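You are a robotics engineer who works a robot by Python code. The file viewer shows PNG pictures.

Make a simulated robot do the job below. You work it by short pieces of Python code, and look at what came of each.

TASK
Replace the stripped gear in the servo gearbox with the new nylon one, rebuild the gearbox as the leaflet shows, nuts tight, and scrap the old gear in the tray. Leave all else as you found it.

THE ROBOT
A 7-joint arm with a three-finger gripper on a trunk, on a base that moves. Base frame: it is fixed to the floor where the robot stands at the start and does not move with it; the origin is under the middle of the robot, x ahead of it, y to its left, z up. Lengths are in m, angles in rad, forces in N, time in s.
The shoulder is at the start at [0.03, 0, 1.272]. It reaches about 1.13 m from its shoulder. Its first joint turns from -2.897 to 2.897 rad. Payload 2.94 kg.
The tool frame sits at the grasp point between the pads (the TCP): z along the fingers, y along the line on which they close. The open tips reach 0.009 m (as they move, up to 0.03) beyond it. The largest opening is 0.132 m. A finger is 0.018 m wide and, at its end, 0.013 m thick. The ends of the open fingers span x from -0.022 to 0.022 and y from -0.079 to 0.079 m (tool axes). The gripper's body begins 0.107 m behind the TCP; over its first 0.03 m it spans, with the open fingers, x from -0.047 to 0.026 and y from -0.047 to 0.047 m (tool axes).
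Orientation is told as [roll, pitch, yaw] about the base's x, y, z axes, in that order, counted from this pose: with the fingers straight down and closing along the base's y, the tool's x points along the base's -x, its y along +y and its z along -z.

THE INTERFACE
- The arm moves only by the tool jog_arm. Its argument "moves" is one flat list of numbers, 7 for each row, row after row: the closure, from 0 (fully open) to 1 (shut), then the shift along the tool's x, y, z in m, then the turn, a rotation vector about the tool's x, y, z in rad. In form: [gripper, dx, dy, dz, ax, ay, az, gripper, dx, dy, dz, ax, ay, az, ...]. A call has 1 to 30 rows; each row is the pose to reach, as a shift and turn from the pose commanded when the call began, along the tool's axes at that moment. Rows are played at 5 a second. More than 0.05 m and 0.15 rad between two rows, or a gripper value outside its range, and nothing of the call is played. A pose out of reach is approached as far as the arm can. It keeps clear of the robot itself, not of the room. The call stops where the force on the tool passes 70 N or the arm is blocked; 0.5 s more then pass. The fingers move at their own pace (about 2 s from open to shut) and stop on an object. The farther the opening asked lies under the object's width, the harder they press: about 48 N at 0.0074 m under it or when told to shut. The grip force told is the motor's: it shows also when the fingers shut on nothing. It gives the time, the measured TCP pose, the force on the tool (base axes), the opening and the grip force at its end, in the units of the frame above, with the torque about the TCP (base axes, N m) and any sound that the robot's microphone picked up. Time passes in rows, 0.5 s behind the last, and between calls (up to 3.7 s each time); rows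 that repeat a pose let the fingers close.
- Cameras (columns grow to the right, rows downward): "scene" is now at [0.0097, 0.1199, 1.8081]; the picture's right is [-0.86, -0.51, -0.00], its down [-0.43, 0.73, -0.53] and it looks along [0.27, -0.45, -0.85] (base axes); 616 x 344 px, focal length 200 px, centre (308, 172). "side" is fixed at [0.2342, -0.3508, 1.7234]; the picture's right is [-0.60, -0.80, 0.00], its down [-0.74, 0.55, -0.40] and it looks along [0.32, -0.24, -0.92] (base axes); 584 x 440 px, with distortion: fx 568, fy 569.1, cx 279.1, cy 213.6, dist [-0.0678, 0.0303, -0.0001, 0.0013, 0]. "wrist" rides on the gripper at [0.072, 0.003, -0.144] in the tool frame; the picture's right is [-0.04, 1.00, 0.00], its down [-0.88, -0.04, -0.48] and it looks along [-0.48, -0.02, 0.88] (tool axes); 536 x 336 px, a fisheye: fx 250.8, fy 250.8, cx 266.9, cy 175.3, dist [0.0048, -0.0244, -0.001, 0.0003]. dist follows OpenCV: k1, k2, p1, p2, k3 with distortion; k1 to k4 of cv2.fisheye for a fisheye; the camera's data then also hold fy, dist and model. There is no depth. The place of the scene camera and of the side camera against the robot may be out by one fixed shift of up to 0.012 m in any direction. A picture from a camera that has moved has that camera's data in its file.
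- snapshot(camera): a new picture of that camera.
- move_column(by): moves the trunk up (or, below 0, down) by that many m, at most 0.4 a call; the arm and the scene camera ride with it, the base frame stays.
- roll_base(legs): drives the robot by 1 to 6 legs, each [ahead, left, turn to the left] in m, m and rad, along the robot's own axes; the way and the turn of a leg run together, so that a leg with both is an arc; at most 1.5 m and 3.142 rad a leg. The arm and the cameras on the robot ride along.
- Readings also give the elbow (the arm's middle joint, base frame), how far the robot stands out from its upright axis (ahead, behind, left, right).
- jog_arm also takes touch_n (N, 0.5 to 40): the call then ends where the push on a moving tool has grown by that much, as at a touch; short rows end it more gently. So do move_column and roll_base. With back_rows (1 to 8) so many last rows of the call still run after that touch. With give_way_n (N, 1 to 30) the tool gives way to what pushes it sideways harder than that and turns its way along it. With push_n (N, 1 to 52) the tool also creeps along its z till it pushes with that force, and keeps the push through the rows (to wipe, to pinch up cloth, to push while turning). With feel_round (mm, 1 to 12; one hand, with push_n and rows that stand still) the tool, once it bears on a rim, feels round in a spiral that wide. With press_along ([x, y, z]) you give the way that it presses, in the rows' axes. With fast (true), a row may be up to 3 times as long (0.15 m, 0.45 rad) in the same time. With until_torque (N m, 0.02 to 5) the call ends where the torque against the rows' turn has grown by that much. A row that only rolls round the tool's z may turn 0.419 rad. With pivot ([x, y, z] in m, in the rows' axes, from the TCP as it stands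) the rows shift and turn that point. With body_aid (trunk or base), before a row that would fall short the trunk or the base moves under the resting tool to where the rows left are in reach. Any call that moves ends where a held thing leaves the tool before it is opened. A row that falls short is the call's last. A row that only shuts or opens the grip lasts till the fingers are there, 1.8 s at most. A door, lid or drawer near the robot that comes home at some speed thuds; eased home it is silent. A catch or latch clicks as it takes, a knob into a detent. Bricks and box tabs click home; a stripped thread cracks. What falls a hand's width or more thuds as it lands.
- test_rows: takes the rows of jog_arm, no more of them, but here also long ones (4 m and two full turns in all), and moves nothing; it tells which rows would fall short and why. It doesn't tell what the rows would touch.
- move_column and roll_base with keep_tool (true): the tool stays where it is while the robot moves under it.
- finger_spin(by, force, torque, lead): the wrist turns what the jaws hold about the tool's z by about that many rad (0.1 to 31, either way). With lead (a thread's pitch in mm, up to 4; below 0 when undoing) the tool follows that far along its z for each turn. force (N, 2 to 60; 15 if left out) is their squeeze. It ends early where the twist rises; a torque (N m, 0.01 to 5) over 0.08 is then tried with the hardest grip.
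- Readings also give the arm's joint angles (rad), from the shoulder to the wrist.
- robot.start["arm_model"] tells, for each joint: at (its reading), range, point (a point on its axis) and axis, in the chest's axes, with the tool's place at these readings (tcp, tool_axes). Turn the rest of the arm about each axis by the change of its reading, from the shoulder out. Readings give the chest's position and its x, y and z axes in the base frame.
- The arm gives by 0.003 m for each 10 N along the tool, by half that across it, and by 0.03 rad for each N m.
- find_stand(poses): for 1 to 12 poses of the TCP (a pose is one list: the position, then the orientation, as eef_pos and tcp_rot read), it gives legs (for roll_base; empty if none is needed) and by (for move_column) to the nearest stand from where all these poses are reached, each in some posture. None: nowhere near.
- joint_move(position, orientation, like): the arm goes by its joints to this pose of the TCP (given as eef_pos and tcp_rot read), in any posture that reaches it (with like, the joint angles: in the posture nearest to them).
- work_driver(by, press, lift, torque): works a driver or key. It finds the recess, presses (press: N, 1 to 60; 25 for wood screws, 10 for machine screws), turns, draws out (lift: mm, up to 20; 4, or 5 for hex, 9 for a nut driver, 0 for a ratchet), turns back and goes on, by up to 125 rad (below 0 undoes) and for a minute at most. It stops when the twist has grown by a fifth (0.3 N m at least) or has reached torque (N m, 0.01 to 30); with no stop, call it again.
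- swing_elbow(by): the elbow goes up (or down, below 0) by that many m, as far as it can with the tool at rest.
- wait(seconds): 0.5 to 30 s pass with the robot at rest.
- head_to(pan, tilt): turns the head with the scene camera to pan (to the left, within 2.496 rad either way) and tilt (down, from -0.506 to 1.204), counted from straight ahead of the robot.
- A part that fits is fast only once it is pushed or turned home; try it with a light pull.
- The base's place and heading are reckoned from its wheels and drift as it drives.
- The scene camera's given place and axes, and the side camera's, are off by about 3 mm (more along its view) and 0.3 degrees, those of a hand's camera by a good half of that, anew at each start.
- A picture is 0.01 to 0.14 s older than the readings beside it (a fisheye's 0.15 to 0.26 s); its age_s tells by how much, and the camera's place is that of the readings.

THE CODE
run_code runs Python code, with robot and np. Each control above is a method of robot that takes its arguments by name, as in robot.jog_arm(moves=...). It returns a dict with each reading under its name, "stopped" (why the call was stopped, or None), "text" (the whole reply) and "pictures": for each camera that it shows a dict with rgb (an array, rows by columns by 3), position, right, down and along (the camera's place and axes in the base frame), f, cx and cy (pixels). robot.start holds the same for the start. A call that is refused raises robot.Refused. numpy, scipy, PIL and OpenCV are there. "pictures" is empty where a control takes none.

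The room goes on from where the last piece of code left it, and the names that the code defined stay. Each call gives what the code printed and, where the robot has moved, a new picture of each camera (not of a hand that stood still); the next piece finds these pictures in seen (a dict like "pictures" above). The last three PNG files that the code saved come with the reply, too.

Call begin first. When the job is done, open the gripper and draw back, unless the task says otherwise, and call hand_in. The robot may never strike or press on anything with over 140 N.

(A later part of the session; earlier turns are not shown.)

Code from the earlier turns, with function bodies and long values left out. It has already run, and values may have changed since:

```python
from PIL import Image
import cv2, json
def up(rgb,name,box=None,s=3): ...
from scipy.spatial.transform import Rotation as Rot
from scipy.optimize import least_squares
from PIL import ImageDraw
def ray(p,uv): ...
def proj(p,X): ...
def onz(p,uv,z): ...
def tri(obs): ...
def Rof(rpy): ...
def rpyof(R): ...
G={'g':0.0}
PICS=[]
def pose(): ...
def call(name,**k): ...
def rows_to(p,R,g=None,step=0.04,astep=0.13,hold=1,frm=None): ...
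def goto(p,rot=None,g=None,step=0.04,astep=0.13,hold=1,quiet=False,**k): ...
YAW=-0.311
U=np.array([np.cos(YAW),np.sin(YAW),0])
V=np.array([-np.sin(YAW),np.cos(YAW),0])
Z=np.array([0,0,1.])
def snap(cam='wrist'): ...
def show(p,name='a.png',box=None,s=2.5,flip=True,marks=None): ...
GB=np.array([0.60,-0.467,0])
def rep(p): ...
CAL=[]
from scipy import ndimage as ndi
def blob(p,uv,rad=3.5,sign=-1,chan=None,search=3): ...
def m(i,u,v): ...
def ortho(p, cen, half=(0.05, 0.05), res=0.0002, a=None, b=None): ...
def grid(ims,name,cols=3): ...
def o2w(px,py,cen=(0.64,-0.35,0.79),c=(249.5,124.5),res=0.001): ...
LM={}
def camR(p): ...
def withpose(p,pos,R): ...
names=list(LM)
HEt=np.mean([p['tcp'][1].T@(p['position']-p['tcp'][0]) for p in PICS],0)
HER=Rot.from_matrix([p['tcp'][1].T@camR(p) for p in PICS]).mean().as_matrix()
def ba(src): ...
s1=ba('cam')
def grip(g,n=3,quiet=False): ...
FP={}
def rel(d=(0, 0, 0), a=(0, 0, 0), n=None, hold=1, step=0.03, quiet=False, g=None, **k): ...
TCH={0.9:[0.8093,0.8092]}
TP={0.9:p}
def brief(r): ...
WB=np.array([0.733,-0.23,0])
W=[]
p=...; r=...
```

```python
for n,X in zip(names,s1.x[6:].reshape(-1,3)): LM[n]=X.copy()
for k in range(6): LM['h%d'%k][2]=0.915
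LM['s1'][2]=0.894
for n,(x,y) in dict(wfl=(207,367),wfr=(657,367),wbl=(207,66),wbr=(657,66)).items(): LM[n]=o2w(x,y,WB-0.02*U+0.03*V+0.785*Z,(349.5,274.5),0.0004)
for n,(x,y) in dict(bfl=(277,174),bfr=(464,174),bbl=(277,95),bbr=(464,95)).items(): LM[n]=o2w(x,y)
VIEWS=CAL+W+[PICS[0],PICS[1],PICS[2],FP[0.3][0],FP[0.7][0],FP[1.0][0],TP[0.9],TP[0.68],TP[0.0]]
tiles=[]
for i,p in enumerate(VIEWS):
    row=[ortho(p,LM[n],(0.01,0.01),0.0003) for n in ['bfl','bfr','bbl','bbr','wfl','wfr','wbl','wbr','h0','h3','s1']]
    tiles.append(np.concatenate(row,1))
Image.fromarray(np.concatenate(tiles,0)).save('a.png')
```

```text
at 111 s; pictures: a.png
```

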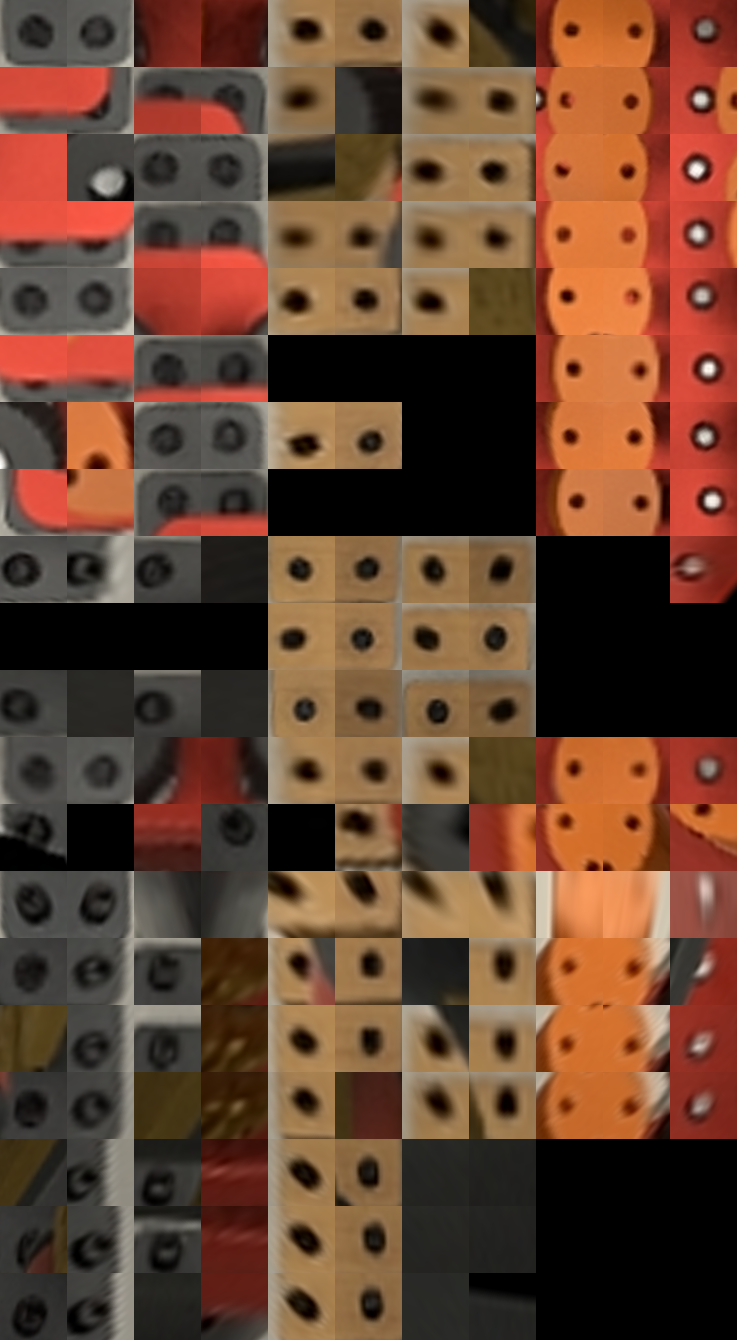

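```python
def spot(p,X,rad,sign=-1,chan=1,search=0.005,res=0.0002):
    h=rad*2+search+0.002
    im=ortho(p,X,(h,h),res).astype(float); g=im[...,chan] if chan is not None else im.mean(2)
    n=g.shape[0]; k=int(rad*1.7/res)+1
    yy,xx=np.mgrid[-k:k+1,-k:k+1]; rr=np.hypot(xx,yy)*res
    inner=np.clip((rad-rr)/res+.5,0,1); outer=np.clip((rad*1.6-rr)/res+.5,0,1)-inner
    K=inner/inner.sum()-outer/outer.sum()
    L=ndi.gaussian_filter(sign*cv2.filter2D(g,-1,K),0.0004/res)
    c=(n-1)/2; yy,xx=np.mgrid[:n,:n]; L2=np.where(np.hypot(xx-c,yy-c)*res<=search,L,-1e9)
    y,x=np.unravel_index(L2.argmax(),L.shape)
    dx=(L[y,x+1]-L[y,x-1])/2/(2*L[y,x]-L[y,x+1]-L[y,x-1]); dy=(L[y+1,x]-L[y-1,x])/2/(2*L[y,x]-L[y+1,x]-L[y-1,x])
    if abs(dx)>1 or abs(dy)>1: return None,0
    Xw=np.array(X)-V*(x+dx-c)*res-U*(y+dy-c)*res
    return Xw,L[y,x]
H6=' '.join('h%d'%k for k in range(6))
vis={0:'bfl bfr wfl wfr wbl s1 '+H6,1:'wfl wbl wbr s1 '+H6,2:'bbl bbr wbl wbr s1 '+H6,3:'wfl wfr wbl wbr s1 '+H6,4:'bfl bfr wfl wfr wbl s1 '+H6,5:'bbl bbr s1 '+H6,6:'bbl bbr wfl wfr s1 '+H6,7:'bbl bbr s1 '+H6,
8:'bfl bbl wfl wfr wbl wbr',9:'wfl wfr wbl wbr',10:'bfl bbl wfl wfr wbl wbr',11:'bfl bfr wfl wfr wbl s1 '+H6,12:'bbr h0 h3 h1 h2 h4 h5',13:'bfl bfr wfr s1',14:'bfl bfr bbl wfr wbr h0 h3',15:'bfr bbl wfl wfr wbr s1 h0 h3',16:'bfl bfr wfl wbl wbr s1 h0 h3',17:'bbl wfl wfr',18:'bbl wfl wfr',19:'bfl wfl wfr'}
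RAD={'b':0.0046,'w':0.0037,'h':0.0022,'s':0.0026}
def getobs(views):
    O=[]
    for i,p in enumerate(views):
        for n in vis[i].split():
            Xw,sc=spot(p,LM[n],RAD[n[0]],1 if n=='s1' else -1,search=0.006)
            if Xw is not None: O.append((i,n,proj(p,Xw)[0]))
    return O
OBS=getobs(VIEWS); print(len(OBS))
SIG={'b':0.4,'w':0.25,'h':0.2,'s':0.25}
NV=len(VIEWS); NL=len(names)
def unpack(x):
    he=x[:6]; X=x[6:6+3*NL].reshape(-1,3); D=x[6+3*NL:].reshape(-1,6)
    cs=[];ts=[]
    for p,d in zip(VIEWS,D):
        Rt=Rot.from_rotvec(d[3:]).as_matrix()@p['tcp'][1]; t=p['tcp'][0]+d[:3]
        ts.append((t,Rt)); cs.append(withpose(p,t+Rt@(HEt+he[:3]),Rt@HER@Rot.from_rotvec(he[3:]).as_matrix()))
    return he,X,D,cs,ts
def f(x,parts=False):
    he,X,D,cs,ts=unpack(x)
    e=np.array([(proj(cs[i],X[names.index(n)])[0]-b)/SIG[n[0]] for i,n,b in OBS])
    c=[]
    for p,(t,Rt) in zip(VIEWS,ts):
        Rc=camR(p)@HER.T; tc=p['position']-Rc@HEt
        c.append(np.r_[t+Rt@HEt-p['position'],Rot.from_matrix(Rt@Rc.T).as_rotvec()])
    c=np.array(c)
    if parts: return e,D,c
    sg=np.r_[[0.0007]*3,[0.002]*3]
    return np.r_[e.ravel(),(D/sg).ravel(),(c/sg).ravel(),he[:3]/0.002,he[3:]/0.003]
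x0=np.r_[np.zeros(6),np.concatenate([LM[n] for n in names]),np.zeros(6*NV)]
s=least_squares(f,x0,loss='soft_l1',x_scale=0.001,max_nfev=40)
he,X,D,cs,ts=unpack(s.x); e,D,c=f(s.x,True)
print('he',he,'res',np.sqrt((e**2).mean())); print('tcp resid sd',D.std(0)); print('cam resid sd',c.std(0))
for n,x in zip(names,X): print(n,x,'uv',(x-GB)@U,(x-GB)@V)
cov=np.linalg.inv(s.jac.T@s.jac); print(np.sqrt(np.diag(cov))[:9])
print(np.c_[D,c]*1000)
```

```text
154
he [ 0.002  -0.0002 -0.0014 -0.0006  0.0026 -0.0038] res 0.7130196931075531
tcp resid sd [0.0007 0.0006 0.0005 0.001  0.0008 0.0007]
cam resid sd [0.0005 0.0005 0.0005 0.0007 0.0007 0.0012]
bfl [ 0.5835 -0.3603  0.7876] uv -0.04841633657743555 0.09655894855380742
bfr [ 0.5264 -0.5386  0.7918] uv -0.04816286593069097 -0.09068227447649063
bbl [ 0.6602 -0.3841  0.7883] uv 0.03189133393437785 0.09737136799992359
bbr [ 0.6031 -0.5639  0.7869] uv 0.032645360805762205 -0.09131563172456068
wfl [ 0.7033 -0.1291  0.7862] uv -0.005030356064527022 0.3533088929544463
wfr [ 0.6491 -0.3011  0.7861] uv -0.004006285731757396 0.17292939312696756
wbl [ 0.8183 -0.1652  0.786 ] uv 0.1154474622977662 0.35414879760872503
wbr [ 0.764  -0.3373  0.786 ] uv 0.11643693185285832 0.1736427850230839
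h0 [ 0.5896 -0.4729  0.9151] uv -0.00808534827550756 -0.00875767295827966
h1 [ 0.6005 -0.4847  0.9149] uv 0.005874757243226602 -0.01672321603142003
h2 [ 0.5956 -0.5001  0.9151] uv 0.00597580096858935 -0.032812712539596514
h3 [ 0.58   -0.5035  0.9149] uv -0.007891407909328794 -0.04087410781660124
h4 [ 0.5692 -0.4917  0.915 ] uv -0.02179444944546621 -0.03294550606359459
h5 [ 0.574  -0.4764  0.9151] uv -0.021911128779477235 -0.016872637565294345
s1 [ 0.5953 -0.4551  0.8939] uv -0.0080759759720103 0.00987302497618098
[0.0003 0.0003 0.0007 0.0009 0.001  0.0012 0.0003 0.0003 0.0008]
[[-0.4531  0.2521  0.0764  0.9231  0.2083 -1.308   0.0801 -0.0248  0.9508 -0.7601 -0.3907  0.2891]
 [-0.492   0.1158 -0.0189 -0.5801  0.0369  0.2888  0.6926 -0.4346 -0.0345  0.6164 -0.2465  3.0901]
 [-0.1443 -0.1698 -0.2593  0.4001  0.697  -0.0945 -0.4626 -1.3658 -0.3486 -0.2424 -0.3906  1.615 ]
 [ 0.8857  0.9258 -0.3393  0.3124 -0.271  -0.3623  0.0591 -0.573   0.539  -1.0494 -0.7605 -0.1894]
 [-0.4168  0.6296  0.2099  0.327   0.6826 -0.1637 -0.0265 -0.7852 -0.2714 -1.4729 -0.1174 -2.7185]
 [-0.5193  0.3759  0.6211 -1.7389 -1.7541  1.3346  0.2608 -0.9639 -1.0975  0.3401 -0.0143 -0.9248]
 [-1.6167  0.5559  0.338   0.1992  1.5269  0.3691 -0.3249 -0.4551  0.6624 -0.6045 -0.2969 -2.3519]
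 [ 1.4327  1.7425 -1.0029  1.2888 -0.3613  0.1869  0.2276  0.8554  0.5076 -0.3693  0.3531  0.3054]
 [-0.5318  1.103  -0.6661 -1.4191  1.6764 -0.7574 -0.1897 -0.7687  0.0759  0.3211 -0.0122  0.3636]
 [ 0.352   0.0853  0.2344 -0.9038 -0.9238  0.1013 -0.2567 -0.2615 -0.5574  0.437   1.367   0.4115]
 [-0.0436  1.6947  0.0287 -0.0988 -0.4806 -0.3955 -0.0807 -0.6312  0.6402 -0.7128  0.7347 -0.1256]
 [ 0.4843  0.041   0.0996 -1.1096 -0.4169 -1.3254  0.7068  0.0051  0.0499  0.5681 -1.2076 -0.3008]
 [-0.4714  0.1965  0.1541 -1.8752 -0.1446 -0.0935  0.031  -0.2555 -0.5358  1.199   1.175   0.2847]
 [-0.1354 -0.4468  0.6309  0.0455  1.023  -0.9312 -0.1187 -0.3254  0.0177 -0.8339 -0.774   0.9535]
 [ 0.8912  0.7177  0.3063  0.6691 -0.3548  0.6804 -0.8719 -0.1408 -0.5258  0.2058  0.8189 -0.3269]
 [ 0.4261  1.0838 -0.8784  0.6171 -0.4223  0.6167  1.0046 -0.6956 -0.0588 -0.2181 -0.3105  0.2453]
 [ 0.3602  0.2916 -0.5879  0.0986  0.0451  1.1764 -0.7922  0.0976  0.3931  0.2058  0.4881  0.297 ]
 [ 0.3089  0.4484 -1.2722 -2.3402 -0.2424  0.4003 -0.6859 -0.9993  1.1715  0.5704  0.5974 -0.7062]
 [ 0.3447  0.2716  0.0897 -0.2204 -1.27    0.6518  0.5156  0.2248  0.0336  0.5235  0.3194 -0.7005]
 [-0.4249 -0.5608  0.0466 -1.423   0.4766 -0.8622  0.2775 -0.3486 -0.144   0.7458 -0.4465  0.0055]]
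at 111 s; pictures: none, as the robot has not moved
```

```python
for n,x in zip(names,X): LM[n]=x.copy()
HE2t=HEt+he[:3]; HE2R=HER@Rot.from_rotvec(he[3:]).as_matrix()
CS=cs
YAW=-0.306
U=np.array([np.cos(YAW),np.sin(YAW),0]); V=np.array([-np.sin(YAW),np.cos(YAW),0])
O=LM['s1']*[1,1,0]
def P(u,v,z): return O+u*U+v*V+z*Z
def uvz(X): X=np.array(X); return np.array([(X-O)@U,(X-O)@V,X[2]])
def fix(p):
    t1,R1=p['tcp']; R2=camR(p)@HER.T
    Rt=Rot.from_matrix([R1,R2]).mean().as_matrix()
    t2=p['position']-Rt@HEt
    t=0.45*t1+0.55*t2
    q=withpose(p,t+Rt@HE2t,Rt@HE2R); q['T']=(t,Rt); return q
def ruled(p,cen,half,res,a=None,b=None,tick=0.01,lab=None):
    a=-V if a is None else a; b=U if b is None else b
    im=Image.fromarray(ortho(p,cen,half,res,a,b)); d=ImageDraw.Draw(im); w,h=im.size
    ca=(np.array(cen)-O)@a; cb=(np.array(cen)-O)@b
    sa=-1 if np.allclose(a,-V) else 1
    for k in range(int(np.ceil((ca-half[0])/tick)),int(np.floor((ca+half[0])/tick))+1):
        x=(k*tick-ca)/res+(w-1)/2; d.line([x,0,x,8],fill=(0,255,255)); d.line([x,h-8,x,h],fill=(0,255,255)); d.text((x+2,8),'%d'%round(sa*k*tick*1000),fill=(0,255,255))
        for j in range(int(np.ceil((cb-half[1])/tick)),int(np.floor((cb+half[1])/tick))+1):
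            y=-(j*tick-cb)/res+(h-1)/2; d.rectangle([x-.5,y-.5,x+.5,y+.5],fill=(0,255,255))
    for j in range(int(np.ceil((cb-half[1])/tick)),int(np.floor((cb+half[1])/tick))+1):
        y=-(j*tick-cb)/res+(h-1)/2; d.line([0,y,8,y],fill=(0,255,255)); d.text((10,y-5),'%d'%round(j*tick*1000),fill=(0,255,255))
    return np.array(im)
Image.fromarray(ruled(CS[13],P(0,-0.008,0.865),(0.105,0.065),0.00014,-V,Z)).save('a.png')
grid([ruled(CS[i],P(0,v,0.915),(0.022,0.022),0.00011,tick=0.005) for i,v in [(7,0.068),(6,0.068),(4,0.068),(2,0.068),(1,-0.083),(2,-0.083),(4,-0.083),(6,-0.083)]],'b.png',4)
```

```text
at 111 s; pictures: a.png, b.png
```

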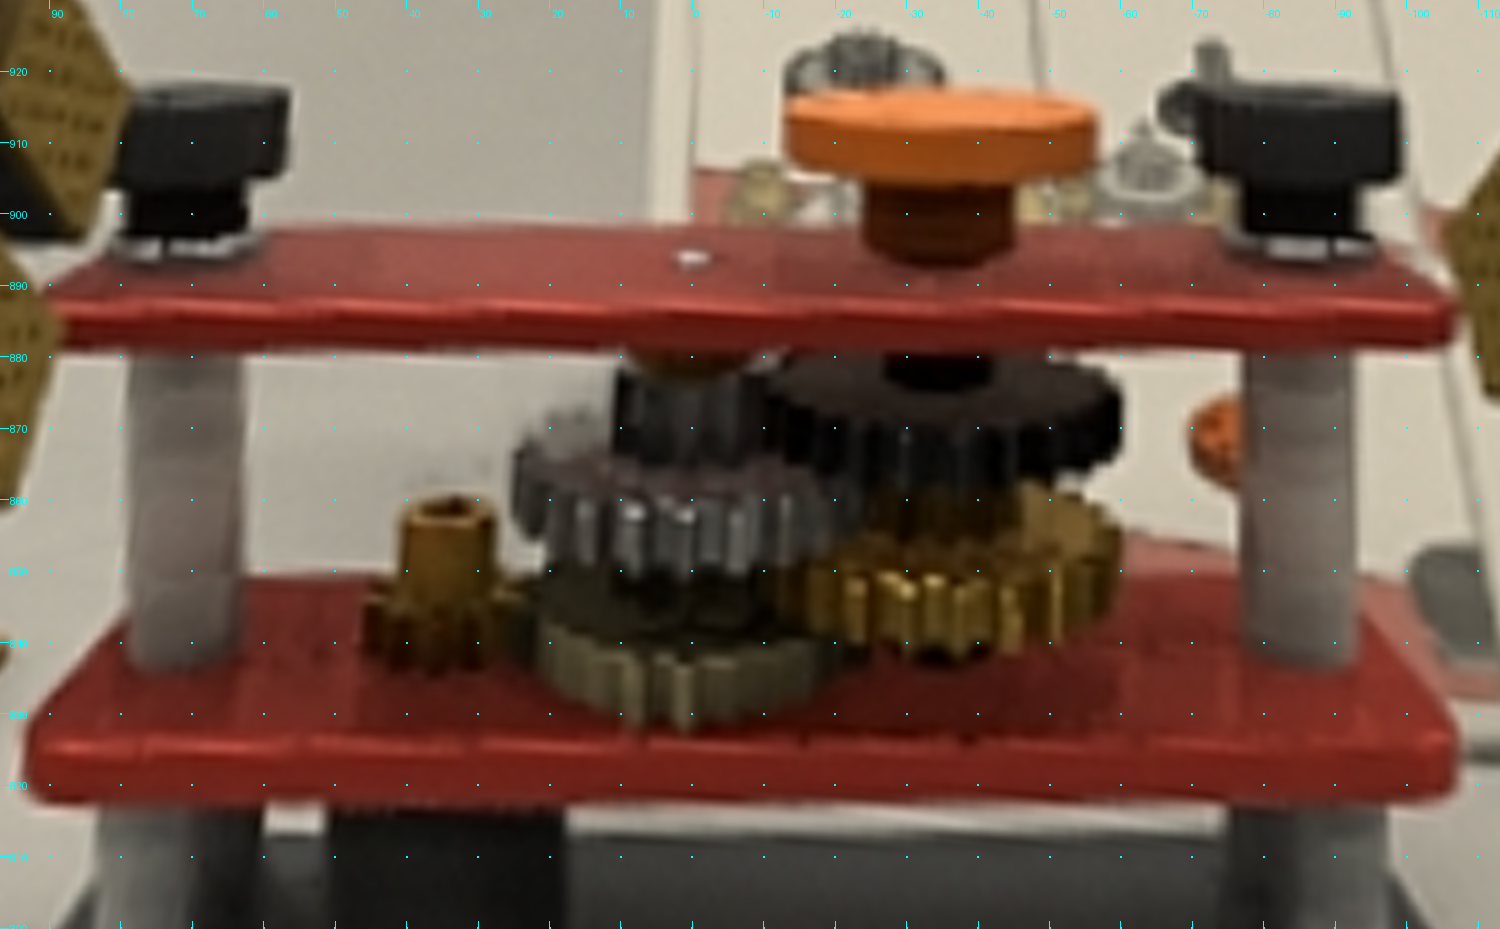

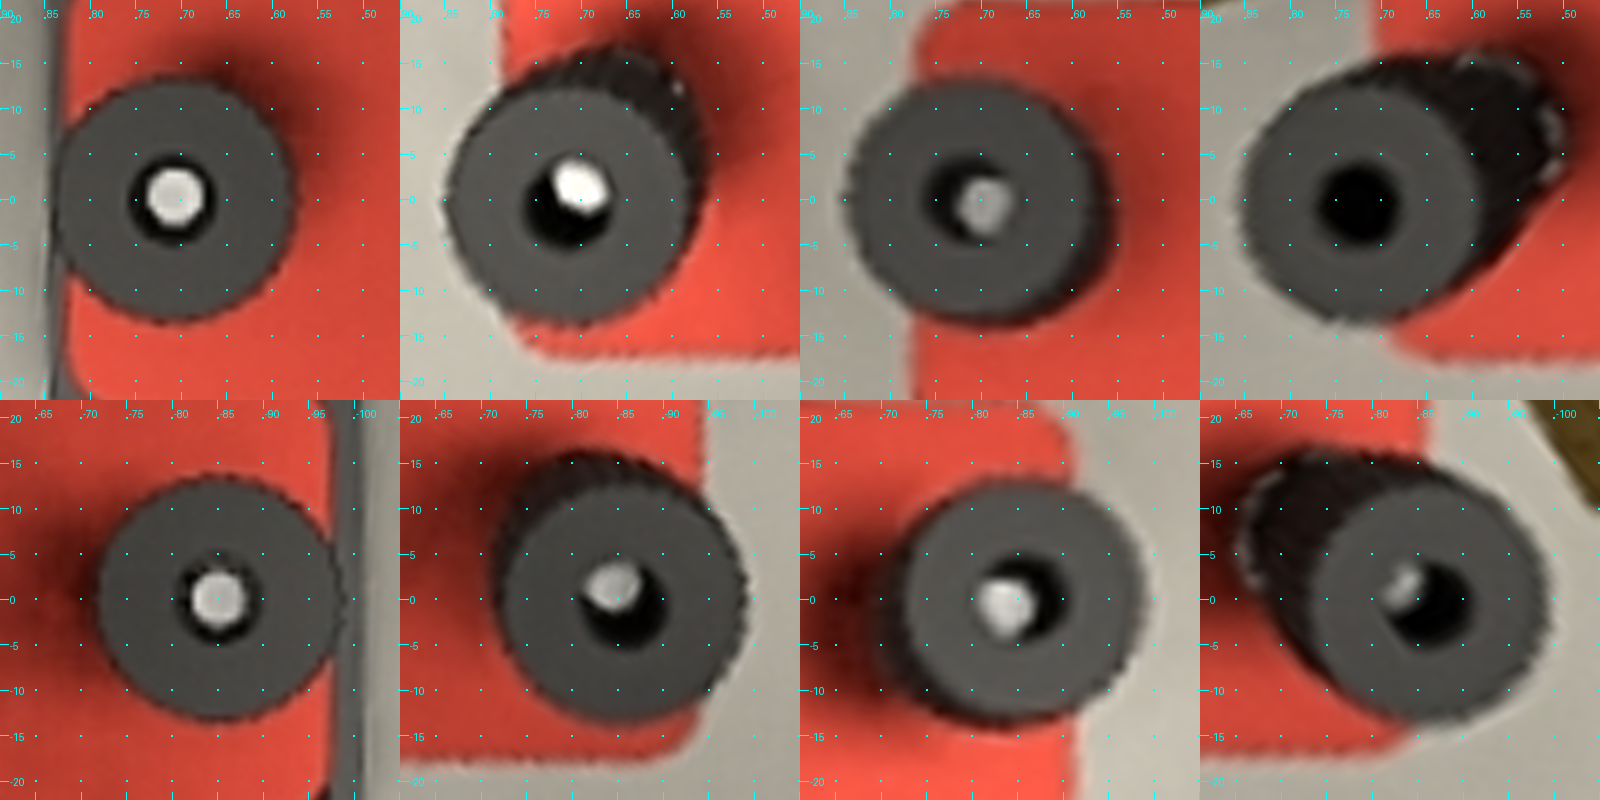

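```python
VL,VR,V2=0.0707,-0.0852,-0.0348
YL=YAW-np.pi/2   # camera on the left side
YR=YAW+np.pi/2   # camera on the right side
def gof(w): return float(np.clip(1-(w+0.0004)/0.132,0,1))
def samp(p,X,smooth=0):
    uv=proj(p,X.reshape(-1,3)); im=p['rgb'].astype(float)
    out=np.stack([ndi.map_coordinates(im[...,c],[uv[:,1],uv[:,0]],order=3,mode='nearest') for c in range(3)],1)
    return out.reshape(*X.shape[:-1],3)
def circ(p,C,r,w=(1/3,1/3,1/3),sign=0,band=0.002,arcs=((0,360),),fixr=False,it=3):
    # angle 0 = +U, 90 = +V ; sign=+1: value rises outward
    C=np.array(C,float); th=np.radians(np.concatenate([np.arange(a,b,4) for a,b in arcs]))
    dirs=np.cos(th)[:,None]*U+np.sin(th)[:,None]*V
    for k in range(it):
        rs=r+np.arange(-band,band+1e-9,0.0001)
        X=C+dirs[:,None]*rs[None,:,None]; I=samp(p,X)
        if w is None: gr=np.linalg.norm(ndi.gaussian_filter1d(I,2.5,axis=1,order=1,mode='nearest'),axis=2)
        else:
            gr=ndi.gaussian_filter1d(I@np.array(w),2.5,axis=1,order=1,mode='nearest'); gr=gr*sign if sign else np.abs(gr)
        j=gr.argmax(1); wt=np.clip(gr.max(1)/np.median(gr.max(1)),0,1)*((j>0)&(j<len(rs)-1))
        pts=dirs*rs[j][:,None]
        def f(x): return wt*(np.linalg.norm(pts-x[0]*U-x[1]*V,axis=1)-(r if fixr else x[2]))/0.0002
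        s=least_squares(f,[0,0,r],loss='cauchy',x_scale=0.001)
        C=C+s.x[0]*U+s.x[1]*V
        if not fixr: r=s.x[2]
        band=max(band*0.6,0.0008)
    return C,r,np.median(np.abs(s.fun))*0.0002
def look(): return fix(snap())
def relw(dw,dyaw=0,R=None,**k):
    Rt=pose()[1]
    a=Rt.T@np.array([0,0,dyaw]) if R is None else R
    return rel(Rt.T@np.array(dw,float),a,**k)
def dz(h,**k): return rel((0,0,-h),**k)
def fine(p,yaw,n=3,tol=0.0005,atol=0.002,verbose=False):
    R=Rof([0,0,yaw])
    for i in range(n+1):
        q=look(); t,Rt=q['T']; e=np.array(p)-t; a=Rot.from_matrix(Rt.T@R).as_rotvec()
        if verbose: print('  err',e*1000,a*1000)
        if i==n or (np.abs(e).max()<tol and np.abs(a).max()<atol): return q
        gain=1 if i==0 else 0.7
        rel(Rt.T@e*gain,a*gain,hold=2,quiet=True)
goto(pose()[0]*[1,1,0]+0.99*Z,quiet=True)
goto(P(0,V2,0.99),YL,g=gof(0.066),quiet=True)
goto(P(0,V2,0.955),YL,hold=2)
q=fine(P(0,V2,0.955),YL,verbose=True)
C,r_,e_=circ(q,P(0,V2,0.915),0.022,w=(0,1,0),sign=-1); print(uvz(C),r_,e_,uvz(q['T'][0]))
print([uvz(spot(q,LM['h%d'%k],0.0022)[0])-uvz(LM['h%d'%k]) for k in range(6)])
Image.fromarray(ruled(q,P(0,V2,0.915),(0.06,0.05),0.00015)).save('a.png')
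```

```text
t 116.1 pos [0.5839, -0.4881, 0.9555] rot [-0.001, 0.001, -1.871] F [0.2, 0.3, -0.4] T [0.03, -0.04, -0.03] open 0.0667 grip 0.1 
   > mean force: [0.44, 0.13, -0.8]
  err [ 0.705  -0.3598  0.2002] [-1.876  -0.9612  5.976 ]
  err [-0.281   1.2987  0.3965] [-3.3823 -1.4603 -2.8716]
  err [ 0.3056 -0.4404  1.1428] [ 3.49   -0.9037 -2.8906]
  err [0.2892 1.2047 0.9346] [ 3.1795 -1.0882 -3.1498]
[-0.0003 -0.0348  0.915 ] 0.021527349880804222 0.00010910739892533786 [ 0.0001 -0.036   0.9541]
[array([-0.0002, -0.0002,  0.    ]), array([-0.0004, -0.0001,  0.    ]), array([-0.0005, -0.0002,  0.    ]), array([-0.0003, -0.0002,  0.    ]), array([-0.0002, -0.0003,  0.    ]), array([-0.0001, -0.0001,  0.    ])]
at 118 s; pictures: scene, wrist, side, a.png
```

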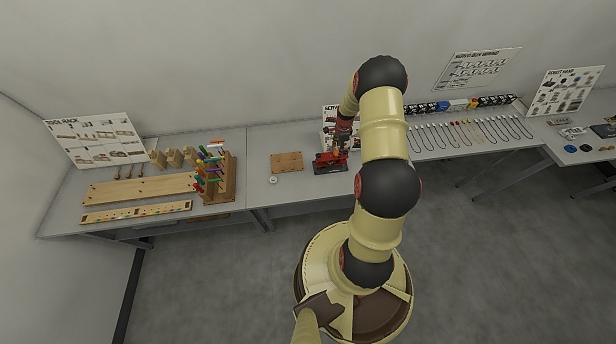

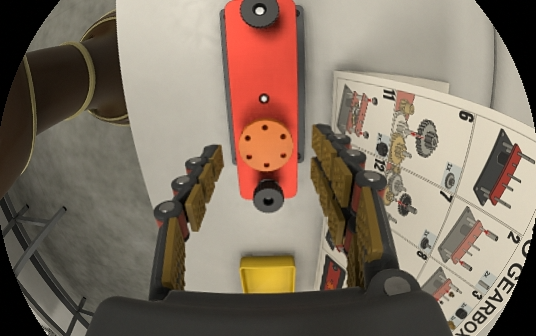

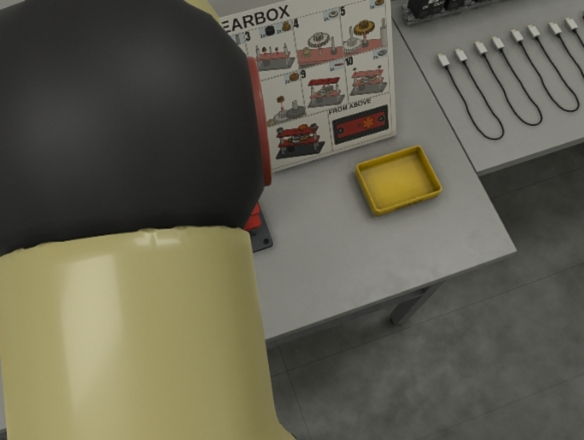

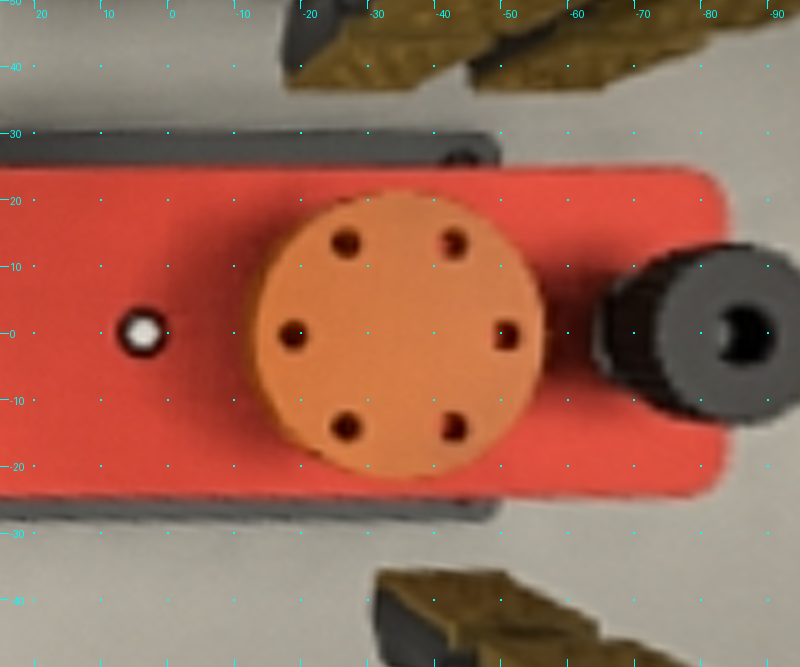

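```python
def horn_in_tool():
    q=look(); t,Rt=q['T']
    # fix z to a constant so reading noise does not matter
    q2=withpose(q,P(0,V2,0.955)+Rof([0,0,YL])@HE2t,Rof([0,0,YL])@HE2R)
    Xs=np.mean([spot(q2,LM['h%d'%k],0.0022)[0] for k in range(6)],0)
    return Rof([0,0,YL]).T@(Xs-P(0,V2,0.955))*1000, Rof([0,0,YL]).T@(t-P(0,V2,0.955))*1000, Rot.from_matrix(Rof([0,0,YL]).T@Rt).as_rotvec()*1000
print(horn_in_tool())
for d in [(0,0,0),(0,0,0),(.5,0,0),(.5,0,0),(.5,0,0),(-.5,0,0),(-.5,0,0),(-.5,0,0),(0,.5,0),(0,.5,0),(0,.5,0),(0,-.5,0),(0,-.5,0),(0,-.5,0)]:
    r=rel(np.array(d)/1000,hold=2,quiet=True); a,b,c_=horn_in_tool(); print(d,'true',(-a[:2]).round(2),'read',b.round(1),c_.round(1))
```

```text
(array([ 0.7388, -0.5889, 39.9887]), array([-1.2359,  0.0871,  0.9346]), array([-3.1795,  1.0882,  3.1498]))
(0, 0, 0) true [-0.73  0.58] read [-1.2  0.1  1. ] [-3.2  1.   3.1]
(0, 0, 0) true [-0.72  0.58] read [-1.2  0.1  1. ] [-3.1  1.1  3.2]
(0.5, 0, 0) true [-0.05 -0.06] read [-0.2 -1.  -0.5] [-3.2  0.7  3.1]
(0.5, 0, 0) true [0.41 0.53] read [ 0.   0.4 -0.8] [-3.2 -0.2  3.8]
(0.5, 0, 0) true [0.37 0.47] read [ 0.   0.4 -0.7] [-3.2 -0.1  3.8]
(-0.5, 0, 0) true [0.37 0.47] read [ 0.   0.4 -0.7] [-3.2 -0.1  3.8]
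(-0.5, 0, 0) true [0.39 0.48] read [ 0.   0.4 -0.7] [-3.2 -0.1  3.8]
(-0.5, 0, 0) true [ 0.09 -0.41] read [ 0.2 -1.3 -0.1] [-3.4  1.3  3.3]
(0, 0.5, 0) true [-0.93  0.46] read [-0.3 -0.4 -0.9] [-4.   1.1  3.5]
(0, 0.5, 0) true [-0.55  1.01] read [-0.1  0.8 -0.7] [-3.2  0.1  2.8]
(0, 0.5, 0) true [-1.22  2.68] read [-1.1  1.8 -0.1] [-3.5  1.4  4. ]
(0, -0.5, 0) true [-0.49  1.28] read [-0.7  0.6 -0.4] [-3.2  1.8  4.1]
(0, -0.5, 0) true [-0.66  1.14] read [-1.4  0.1  0.2] [-3.   0.6  3.8]
(0, -0.5, 0) true [-1.1  -0.05] read [-1.6 -0.2 -0.6] [-2.6  1.4  3.5]
at 128 s; pictures: scene, wrist, side
```

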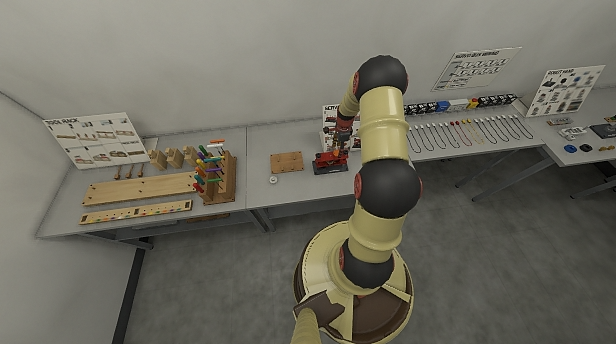

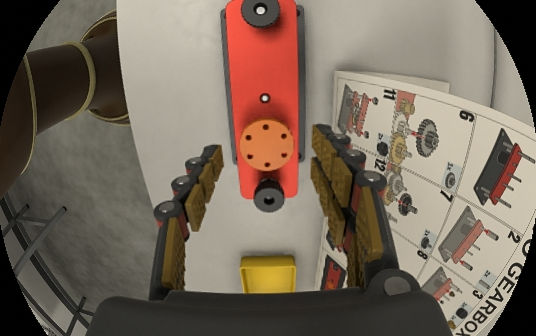

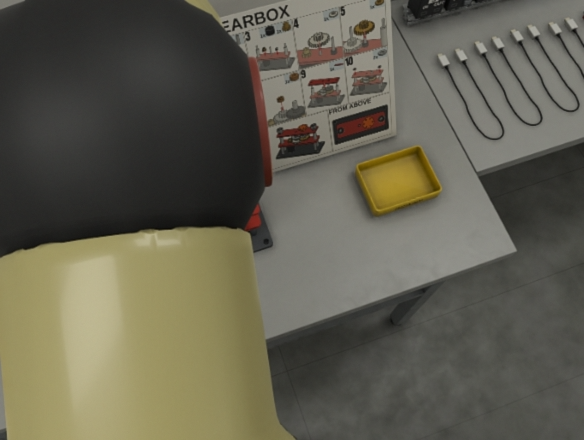

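```python
r=rel((0.0005,0,0.023),n=5,hold=2,touch_n=5)
q=look(); print(uvz(q['T'][0]))
r=grip(gof(0.048),quiet=True)
r=grip(gof(0.040))
r=grip(gof(0.036))
q=look(); REC={'horn_grip':q}; print(uvz(q['T'][0]))
show(q,'a.png',(190,70,350,230),5,flip=False)
```

```text
t 129.6 pos [0.5855, -0.488, 0.9317] rot [0.003, 0.001, -1.881] F [-0.7, 0.0, -0.6] T [-0.02, -0.02, 0.0] open 0.0667 grip 0.1 
   > mean force: [0.38, -0.05, 0.09]
[-0.0001 -0.0341  0.9318]
t 132.0 pos [0.5849, -0.4879, 0.9336] rot [0.0, 0.003, -1.874] F [-1.0, 0.4, 0.2] T [0.01, 0.02, 0.02] open 0.0427 grip 7.7 
   > mean force: [-0.25, 0.0, 0.38]
t 133.4 pos [0.5852, -0.4878, 0.9335] rot [-0.005, 0.004, -1.874] F [-1.3, 0.8, 3.5] T [0.06, 0.06, -0.02] open 0.0427 grip 28.5 
   > mean force: [-1.33, 0.51, 2.27]
[ 0.0003 -0.0345  0.9329]
at 133 s; pictures: scene, wrist, side, a.png
```

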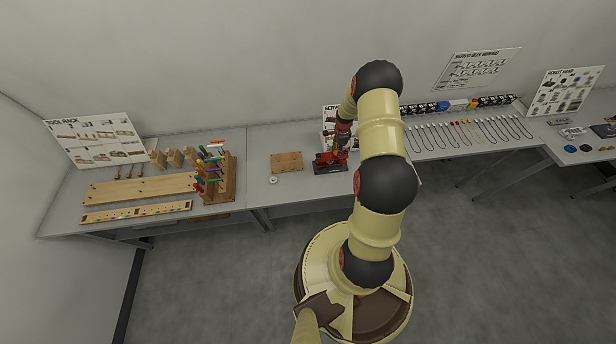

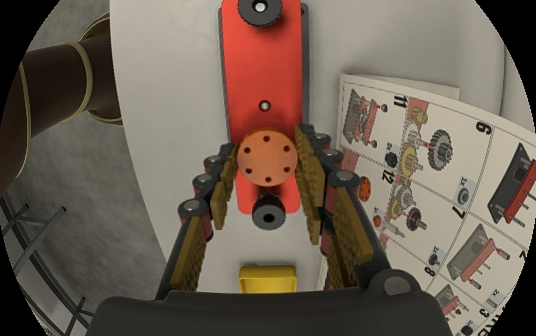

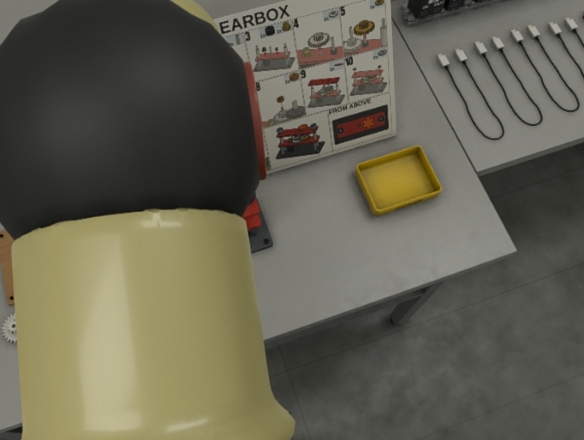

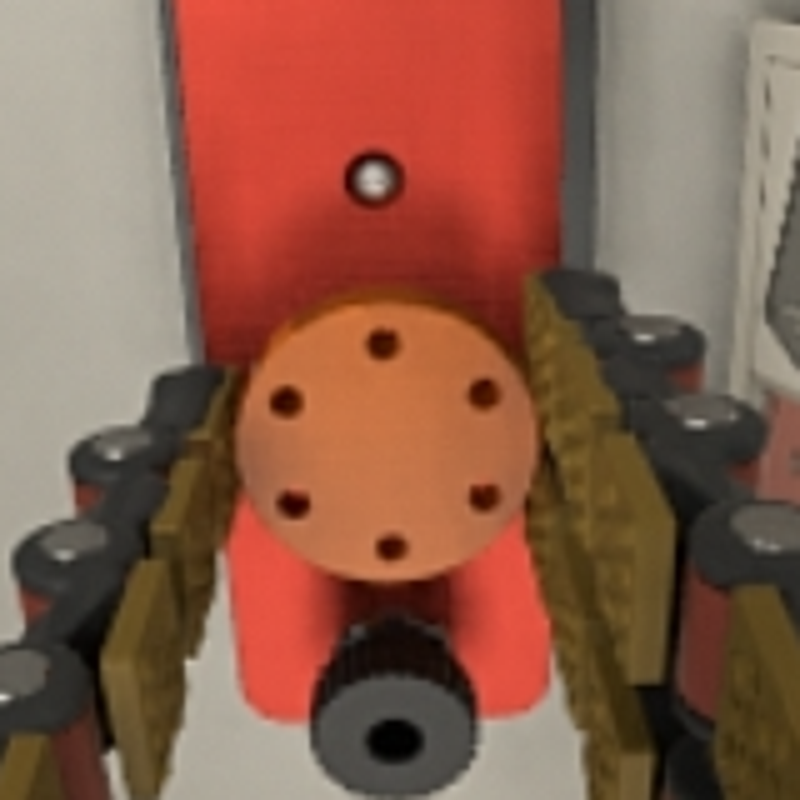

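```python
for i in range(3):
    r=dz(0.002,n=2,hold=2)
    if r['stopped'] or r['force'][2]<-25: break
q=look(); show(q,'a.png',(190,70,350,230),5,flip=False)
```

```text
t 134.3 pos [0.5856, -0.4883, 0.9329] rot [-0.005, 0.004, -1.874] F [-1.0, 1.2, -2.0] T [0.07, -0.01, -0.04] open 0.0427 grip 27.7 
   > mean force: [-0.64, 0.88, -2.01]
t 135.2 pos [0.5852, -0.4883, 0.9333] rot [-0.001, 0.004, -1.875] F [3.0, 1.1, -6.3] T [0.0, -0.13, 0.01] open 0.0427 grip 28.4 
   > mean force: [1.88, 0.86, -6.49]
t 136.3 pos [0.5844, -0.4893, 0.9383] rot [-0.004, 0.002, -1.874] F [0.5, 1.5, 0.3] T [-0.03, -0.04, 0.01] open 0.0427 grip 28.1 
   > mean force: [0.27, 0.14, -0.33]
   > heard: pop
at 136 s; pictures: scene, wrist, side, a.png
```

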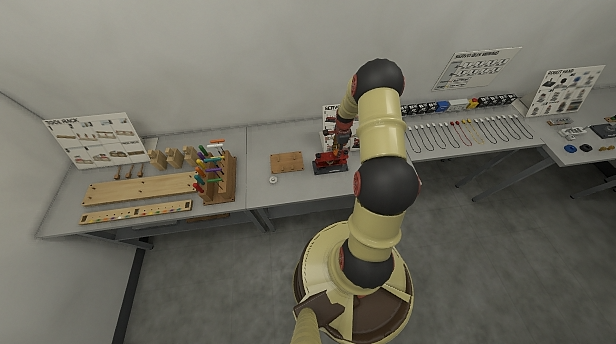

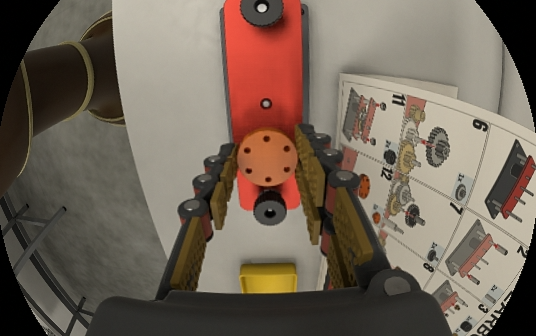

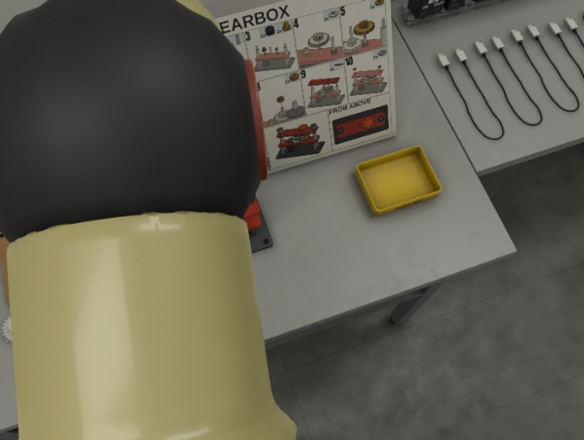

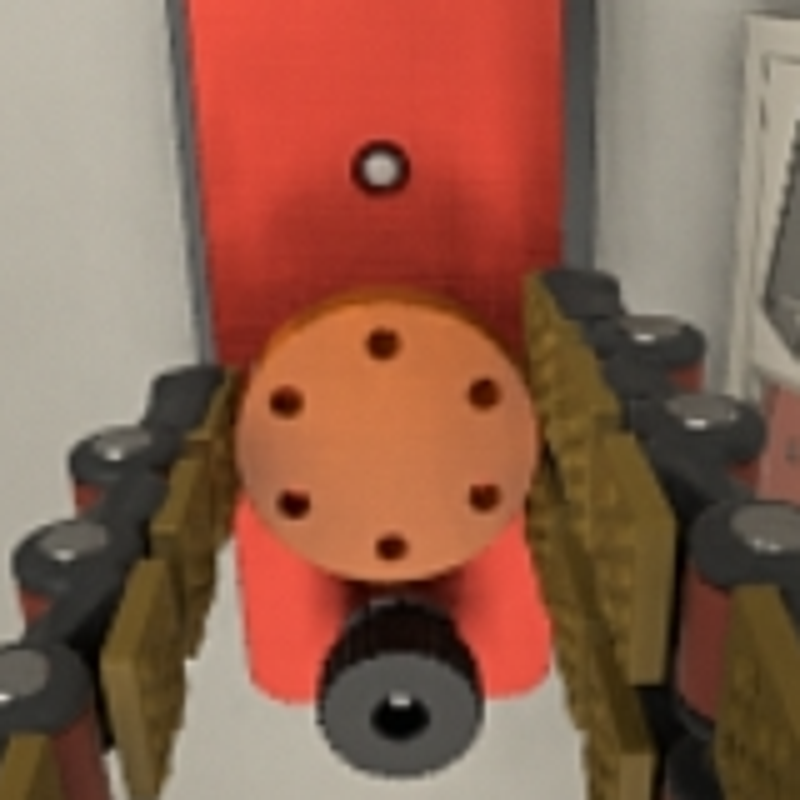

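```python
r=dz(0.02,n=5); r=dz(0.03,n=2,hold=3,quiet=True)
q=look(); show(q,'a.png',(190,40,350,230),4,flip=False); REC['horn_up']=q
PARK={'horn':P(-0.115,-0.205,0),'nutR':P(-0.115,-0.135,0),'nutL':P(-0.115,-0.075,0),'bush':P(-0.115,-0.015,0),'out':P(-0.115,0.055,0),'steel':P(-0.115,0.135,0),'brass':P(-0.115,0.215,0)}
def down_touch(dist,tn=3,row=0.0015,**k):
    n=int(min(30,np.ceil(dist/row)))
    return rel((0,0,dist),n=n,hold=0,touch_n=tn,**k)
goto(PARK['horn']+0.98*Z,YL,quiet=True)
goto(PARK['horn']+0.83*Z,YL,step=0.03,hold=2)
r=down_touch(0.02)
q=look(); print(uvz(q['T'][0])); show(q,'b.png',(190,70,350,230),4,flip=False)
```

```text
t 137.7 pos [0.5847, -0.4886, 0.959] rot [-0.004, 0.002, -1.874] F [0.6, 0.1, 0.1] T [0.0, 0.03, 0.01] open 0.0427 grip 28.1 
t 142.6 pos [0.4242, -0.6176, 0.8286] rot [0.001, 0.002, -1.886] F [-0.2, 0.0, -0.1] T [0.01, -0.01, 0.0] open 0.0427 grip 28.1 
   > mean force: [0.15, -0.15, -0.19]
t 145.5 pos [0.4266, -0.6158, 0.8174] rot [0.001, 0.002, -1.886] F [0.0, -0.3, -0.3] T [0.0, 0.02, -0.01] open 0.0427 grip 27.5 STOP
   > stopped in row 12: the force on the tool changed by as much as was asked; the commanded pose now lies on the row's line, as far along as the tool got
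[-0.1134 -0.2038  0.8167]
at 145 s; pictures: scene, wrist, side, a.png, b.png
```

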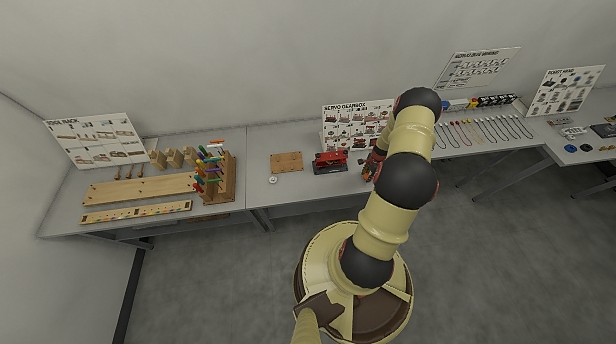

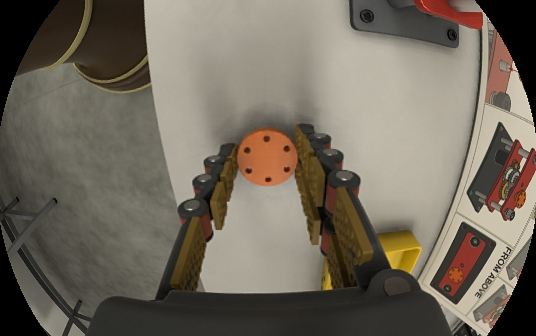

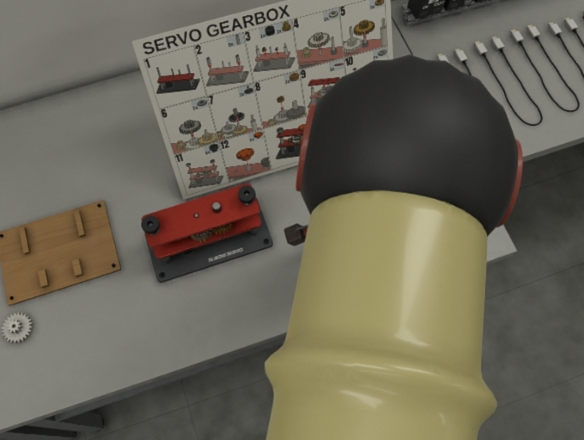

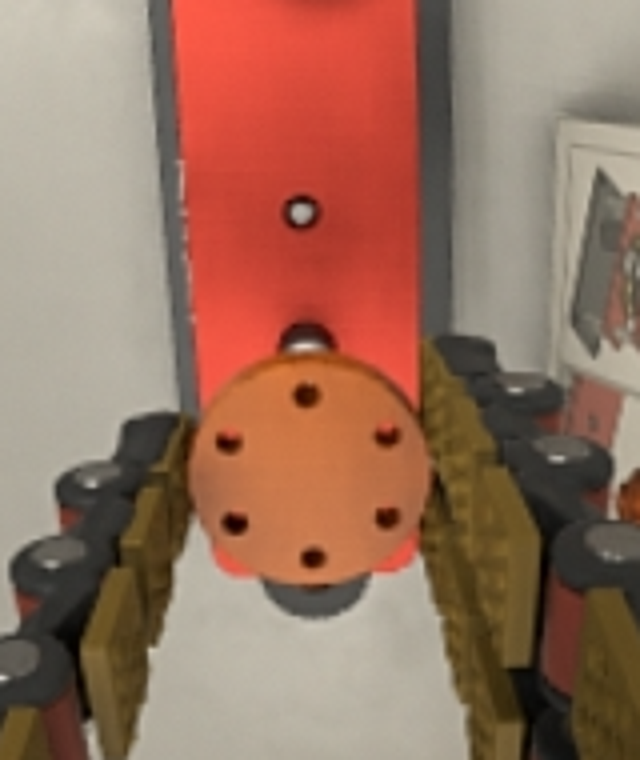

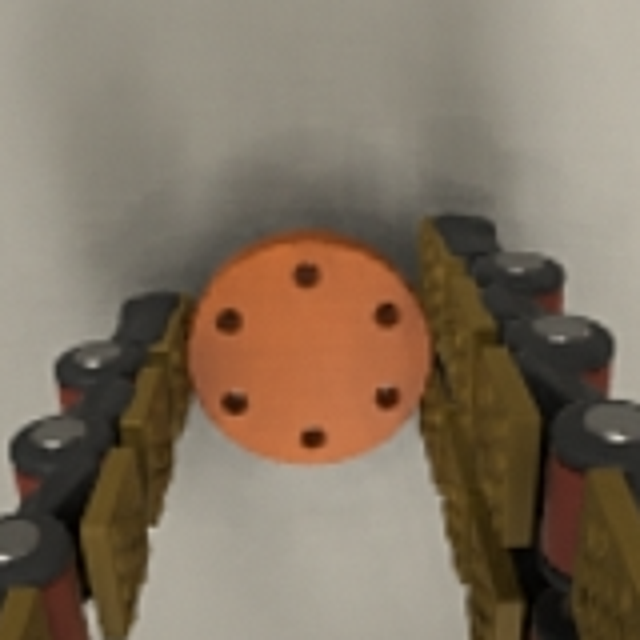

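```python
PLACED={'horn':q}
def release(w,up=0.05):
    grip(gof(w),quiet=True)
    q=look(); dz(0.02,n=2,hold=0,quiet=True); dz(up-0.02,hold=3,quiet=True); return q,look()
qa,qb=release(0.060)
REC['horn_rel']=(qa,qb)
show(qb,'b.png',(190,50,350,210),4,flip=False)
goto(PARK['horn']+0.98*Z,YL,quiet=True)
goto(P(0,VR,0.98),YAW,g=gof(0.045),quiet=True)
goto(P(0,VR,0.955),YAW,hold=3)
q=look()
C,r_,e_=circ(q,P(0,VR,0.917),0.0045,sign=1); print(uvz(C),r_,e_,uvz(q['T'][0]))
Image.fromarray(ruled(q,P(0,-0.06,0.905),(0.05,0.04),0.0001)).save('a.png')
```

```text
t 153.9 pos [0.5712, -0.5351, 0.9557] rot [0.007, -0.003, -0.309] F [-0.1, -1.1, -0.5] T [0.06, -0.02, -0.01] open 0.0456 grip 0.0 
   > mean force: [0.16, 0.09, -0.3]
[-0.0005 -0.0847  0.917 ] 0.0044617654534979635 9.92067030701157e-05 [ 0.0011 -0.0829  0.9548]
at 154 s; pictures: scene, wrist, side, b.png, a.png
```

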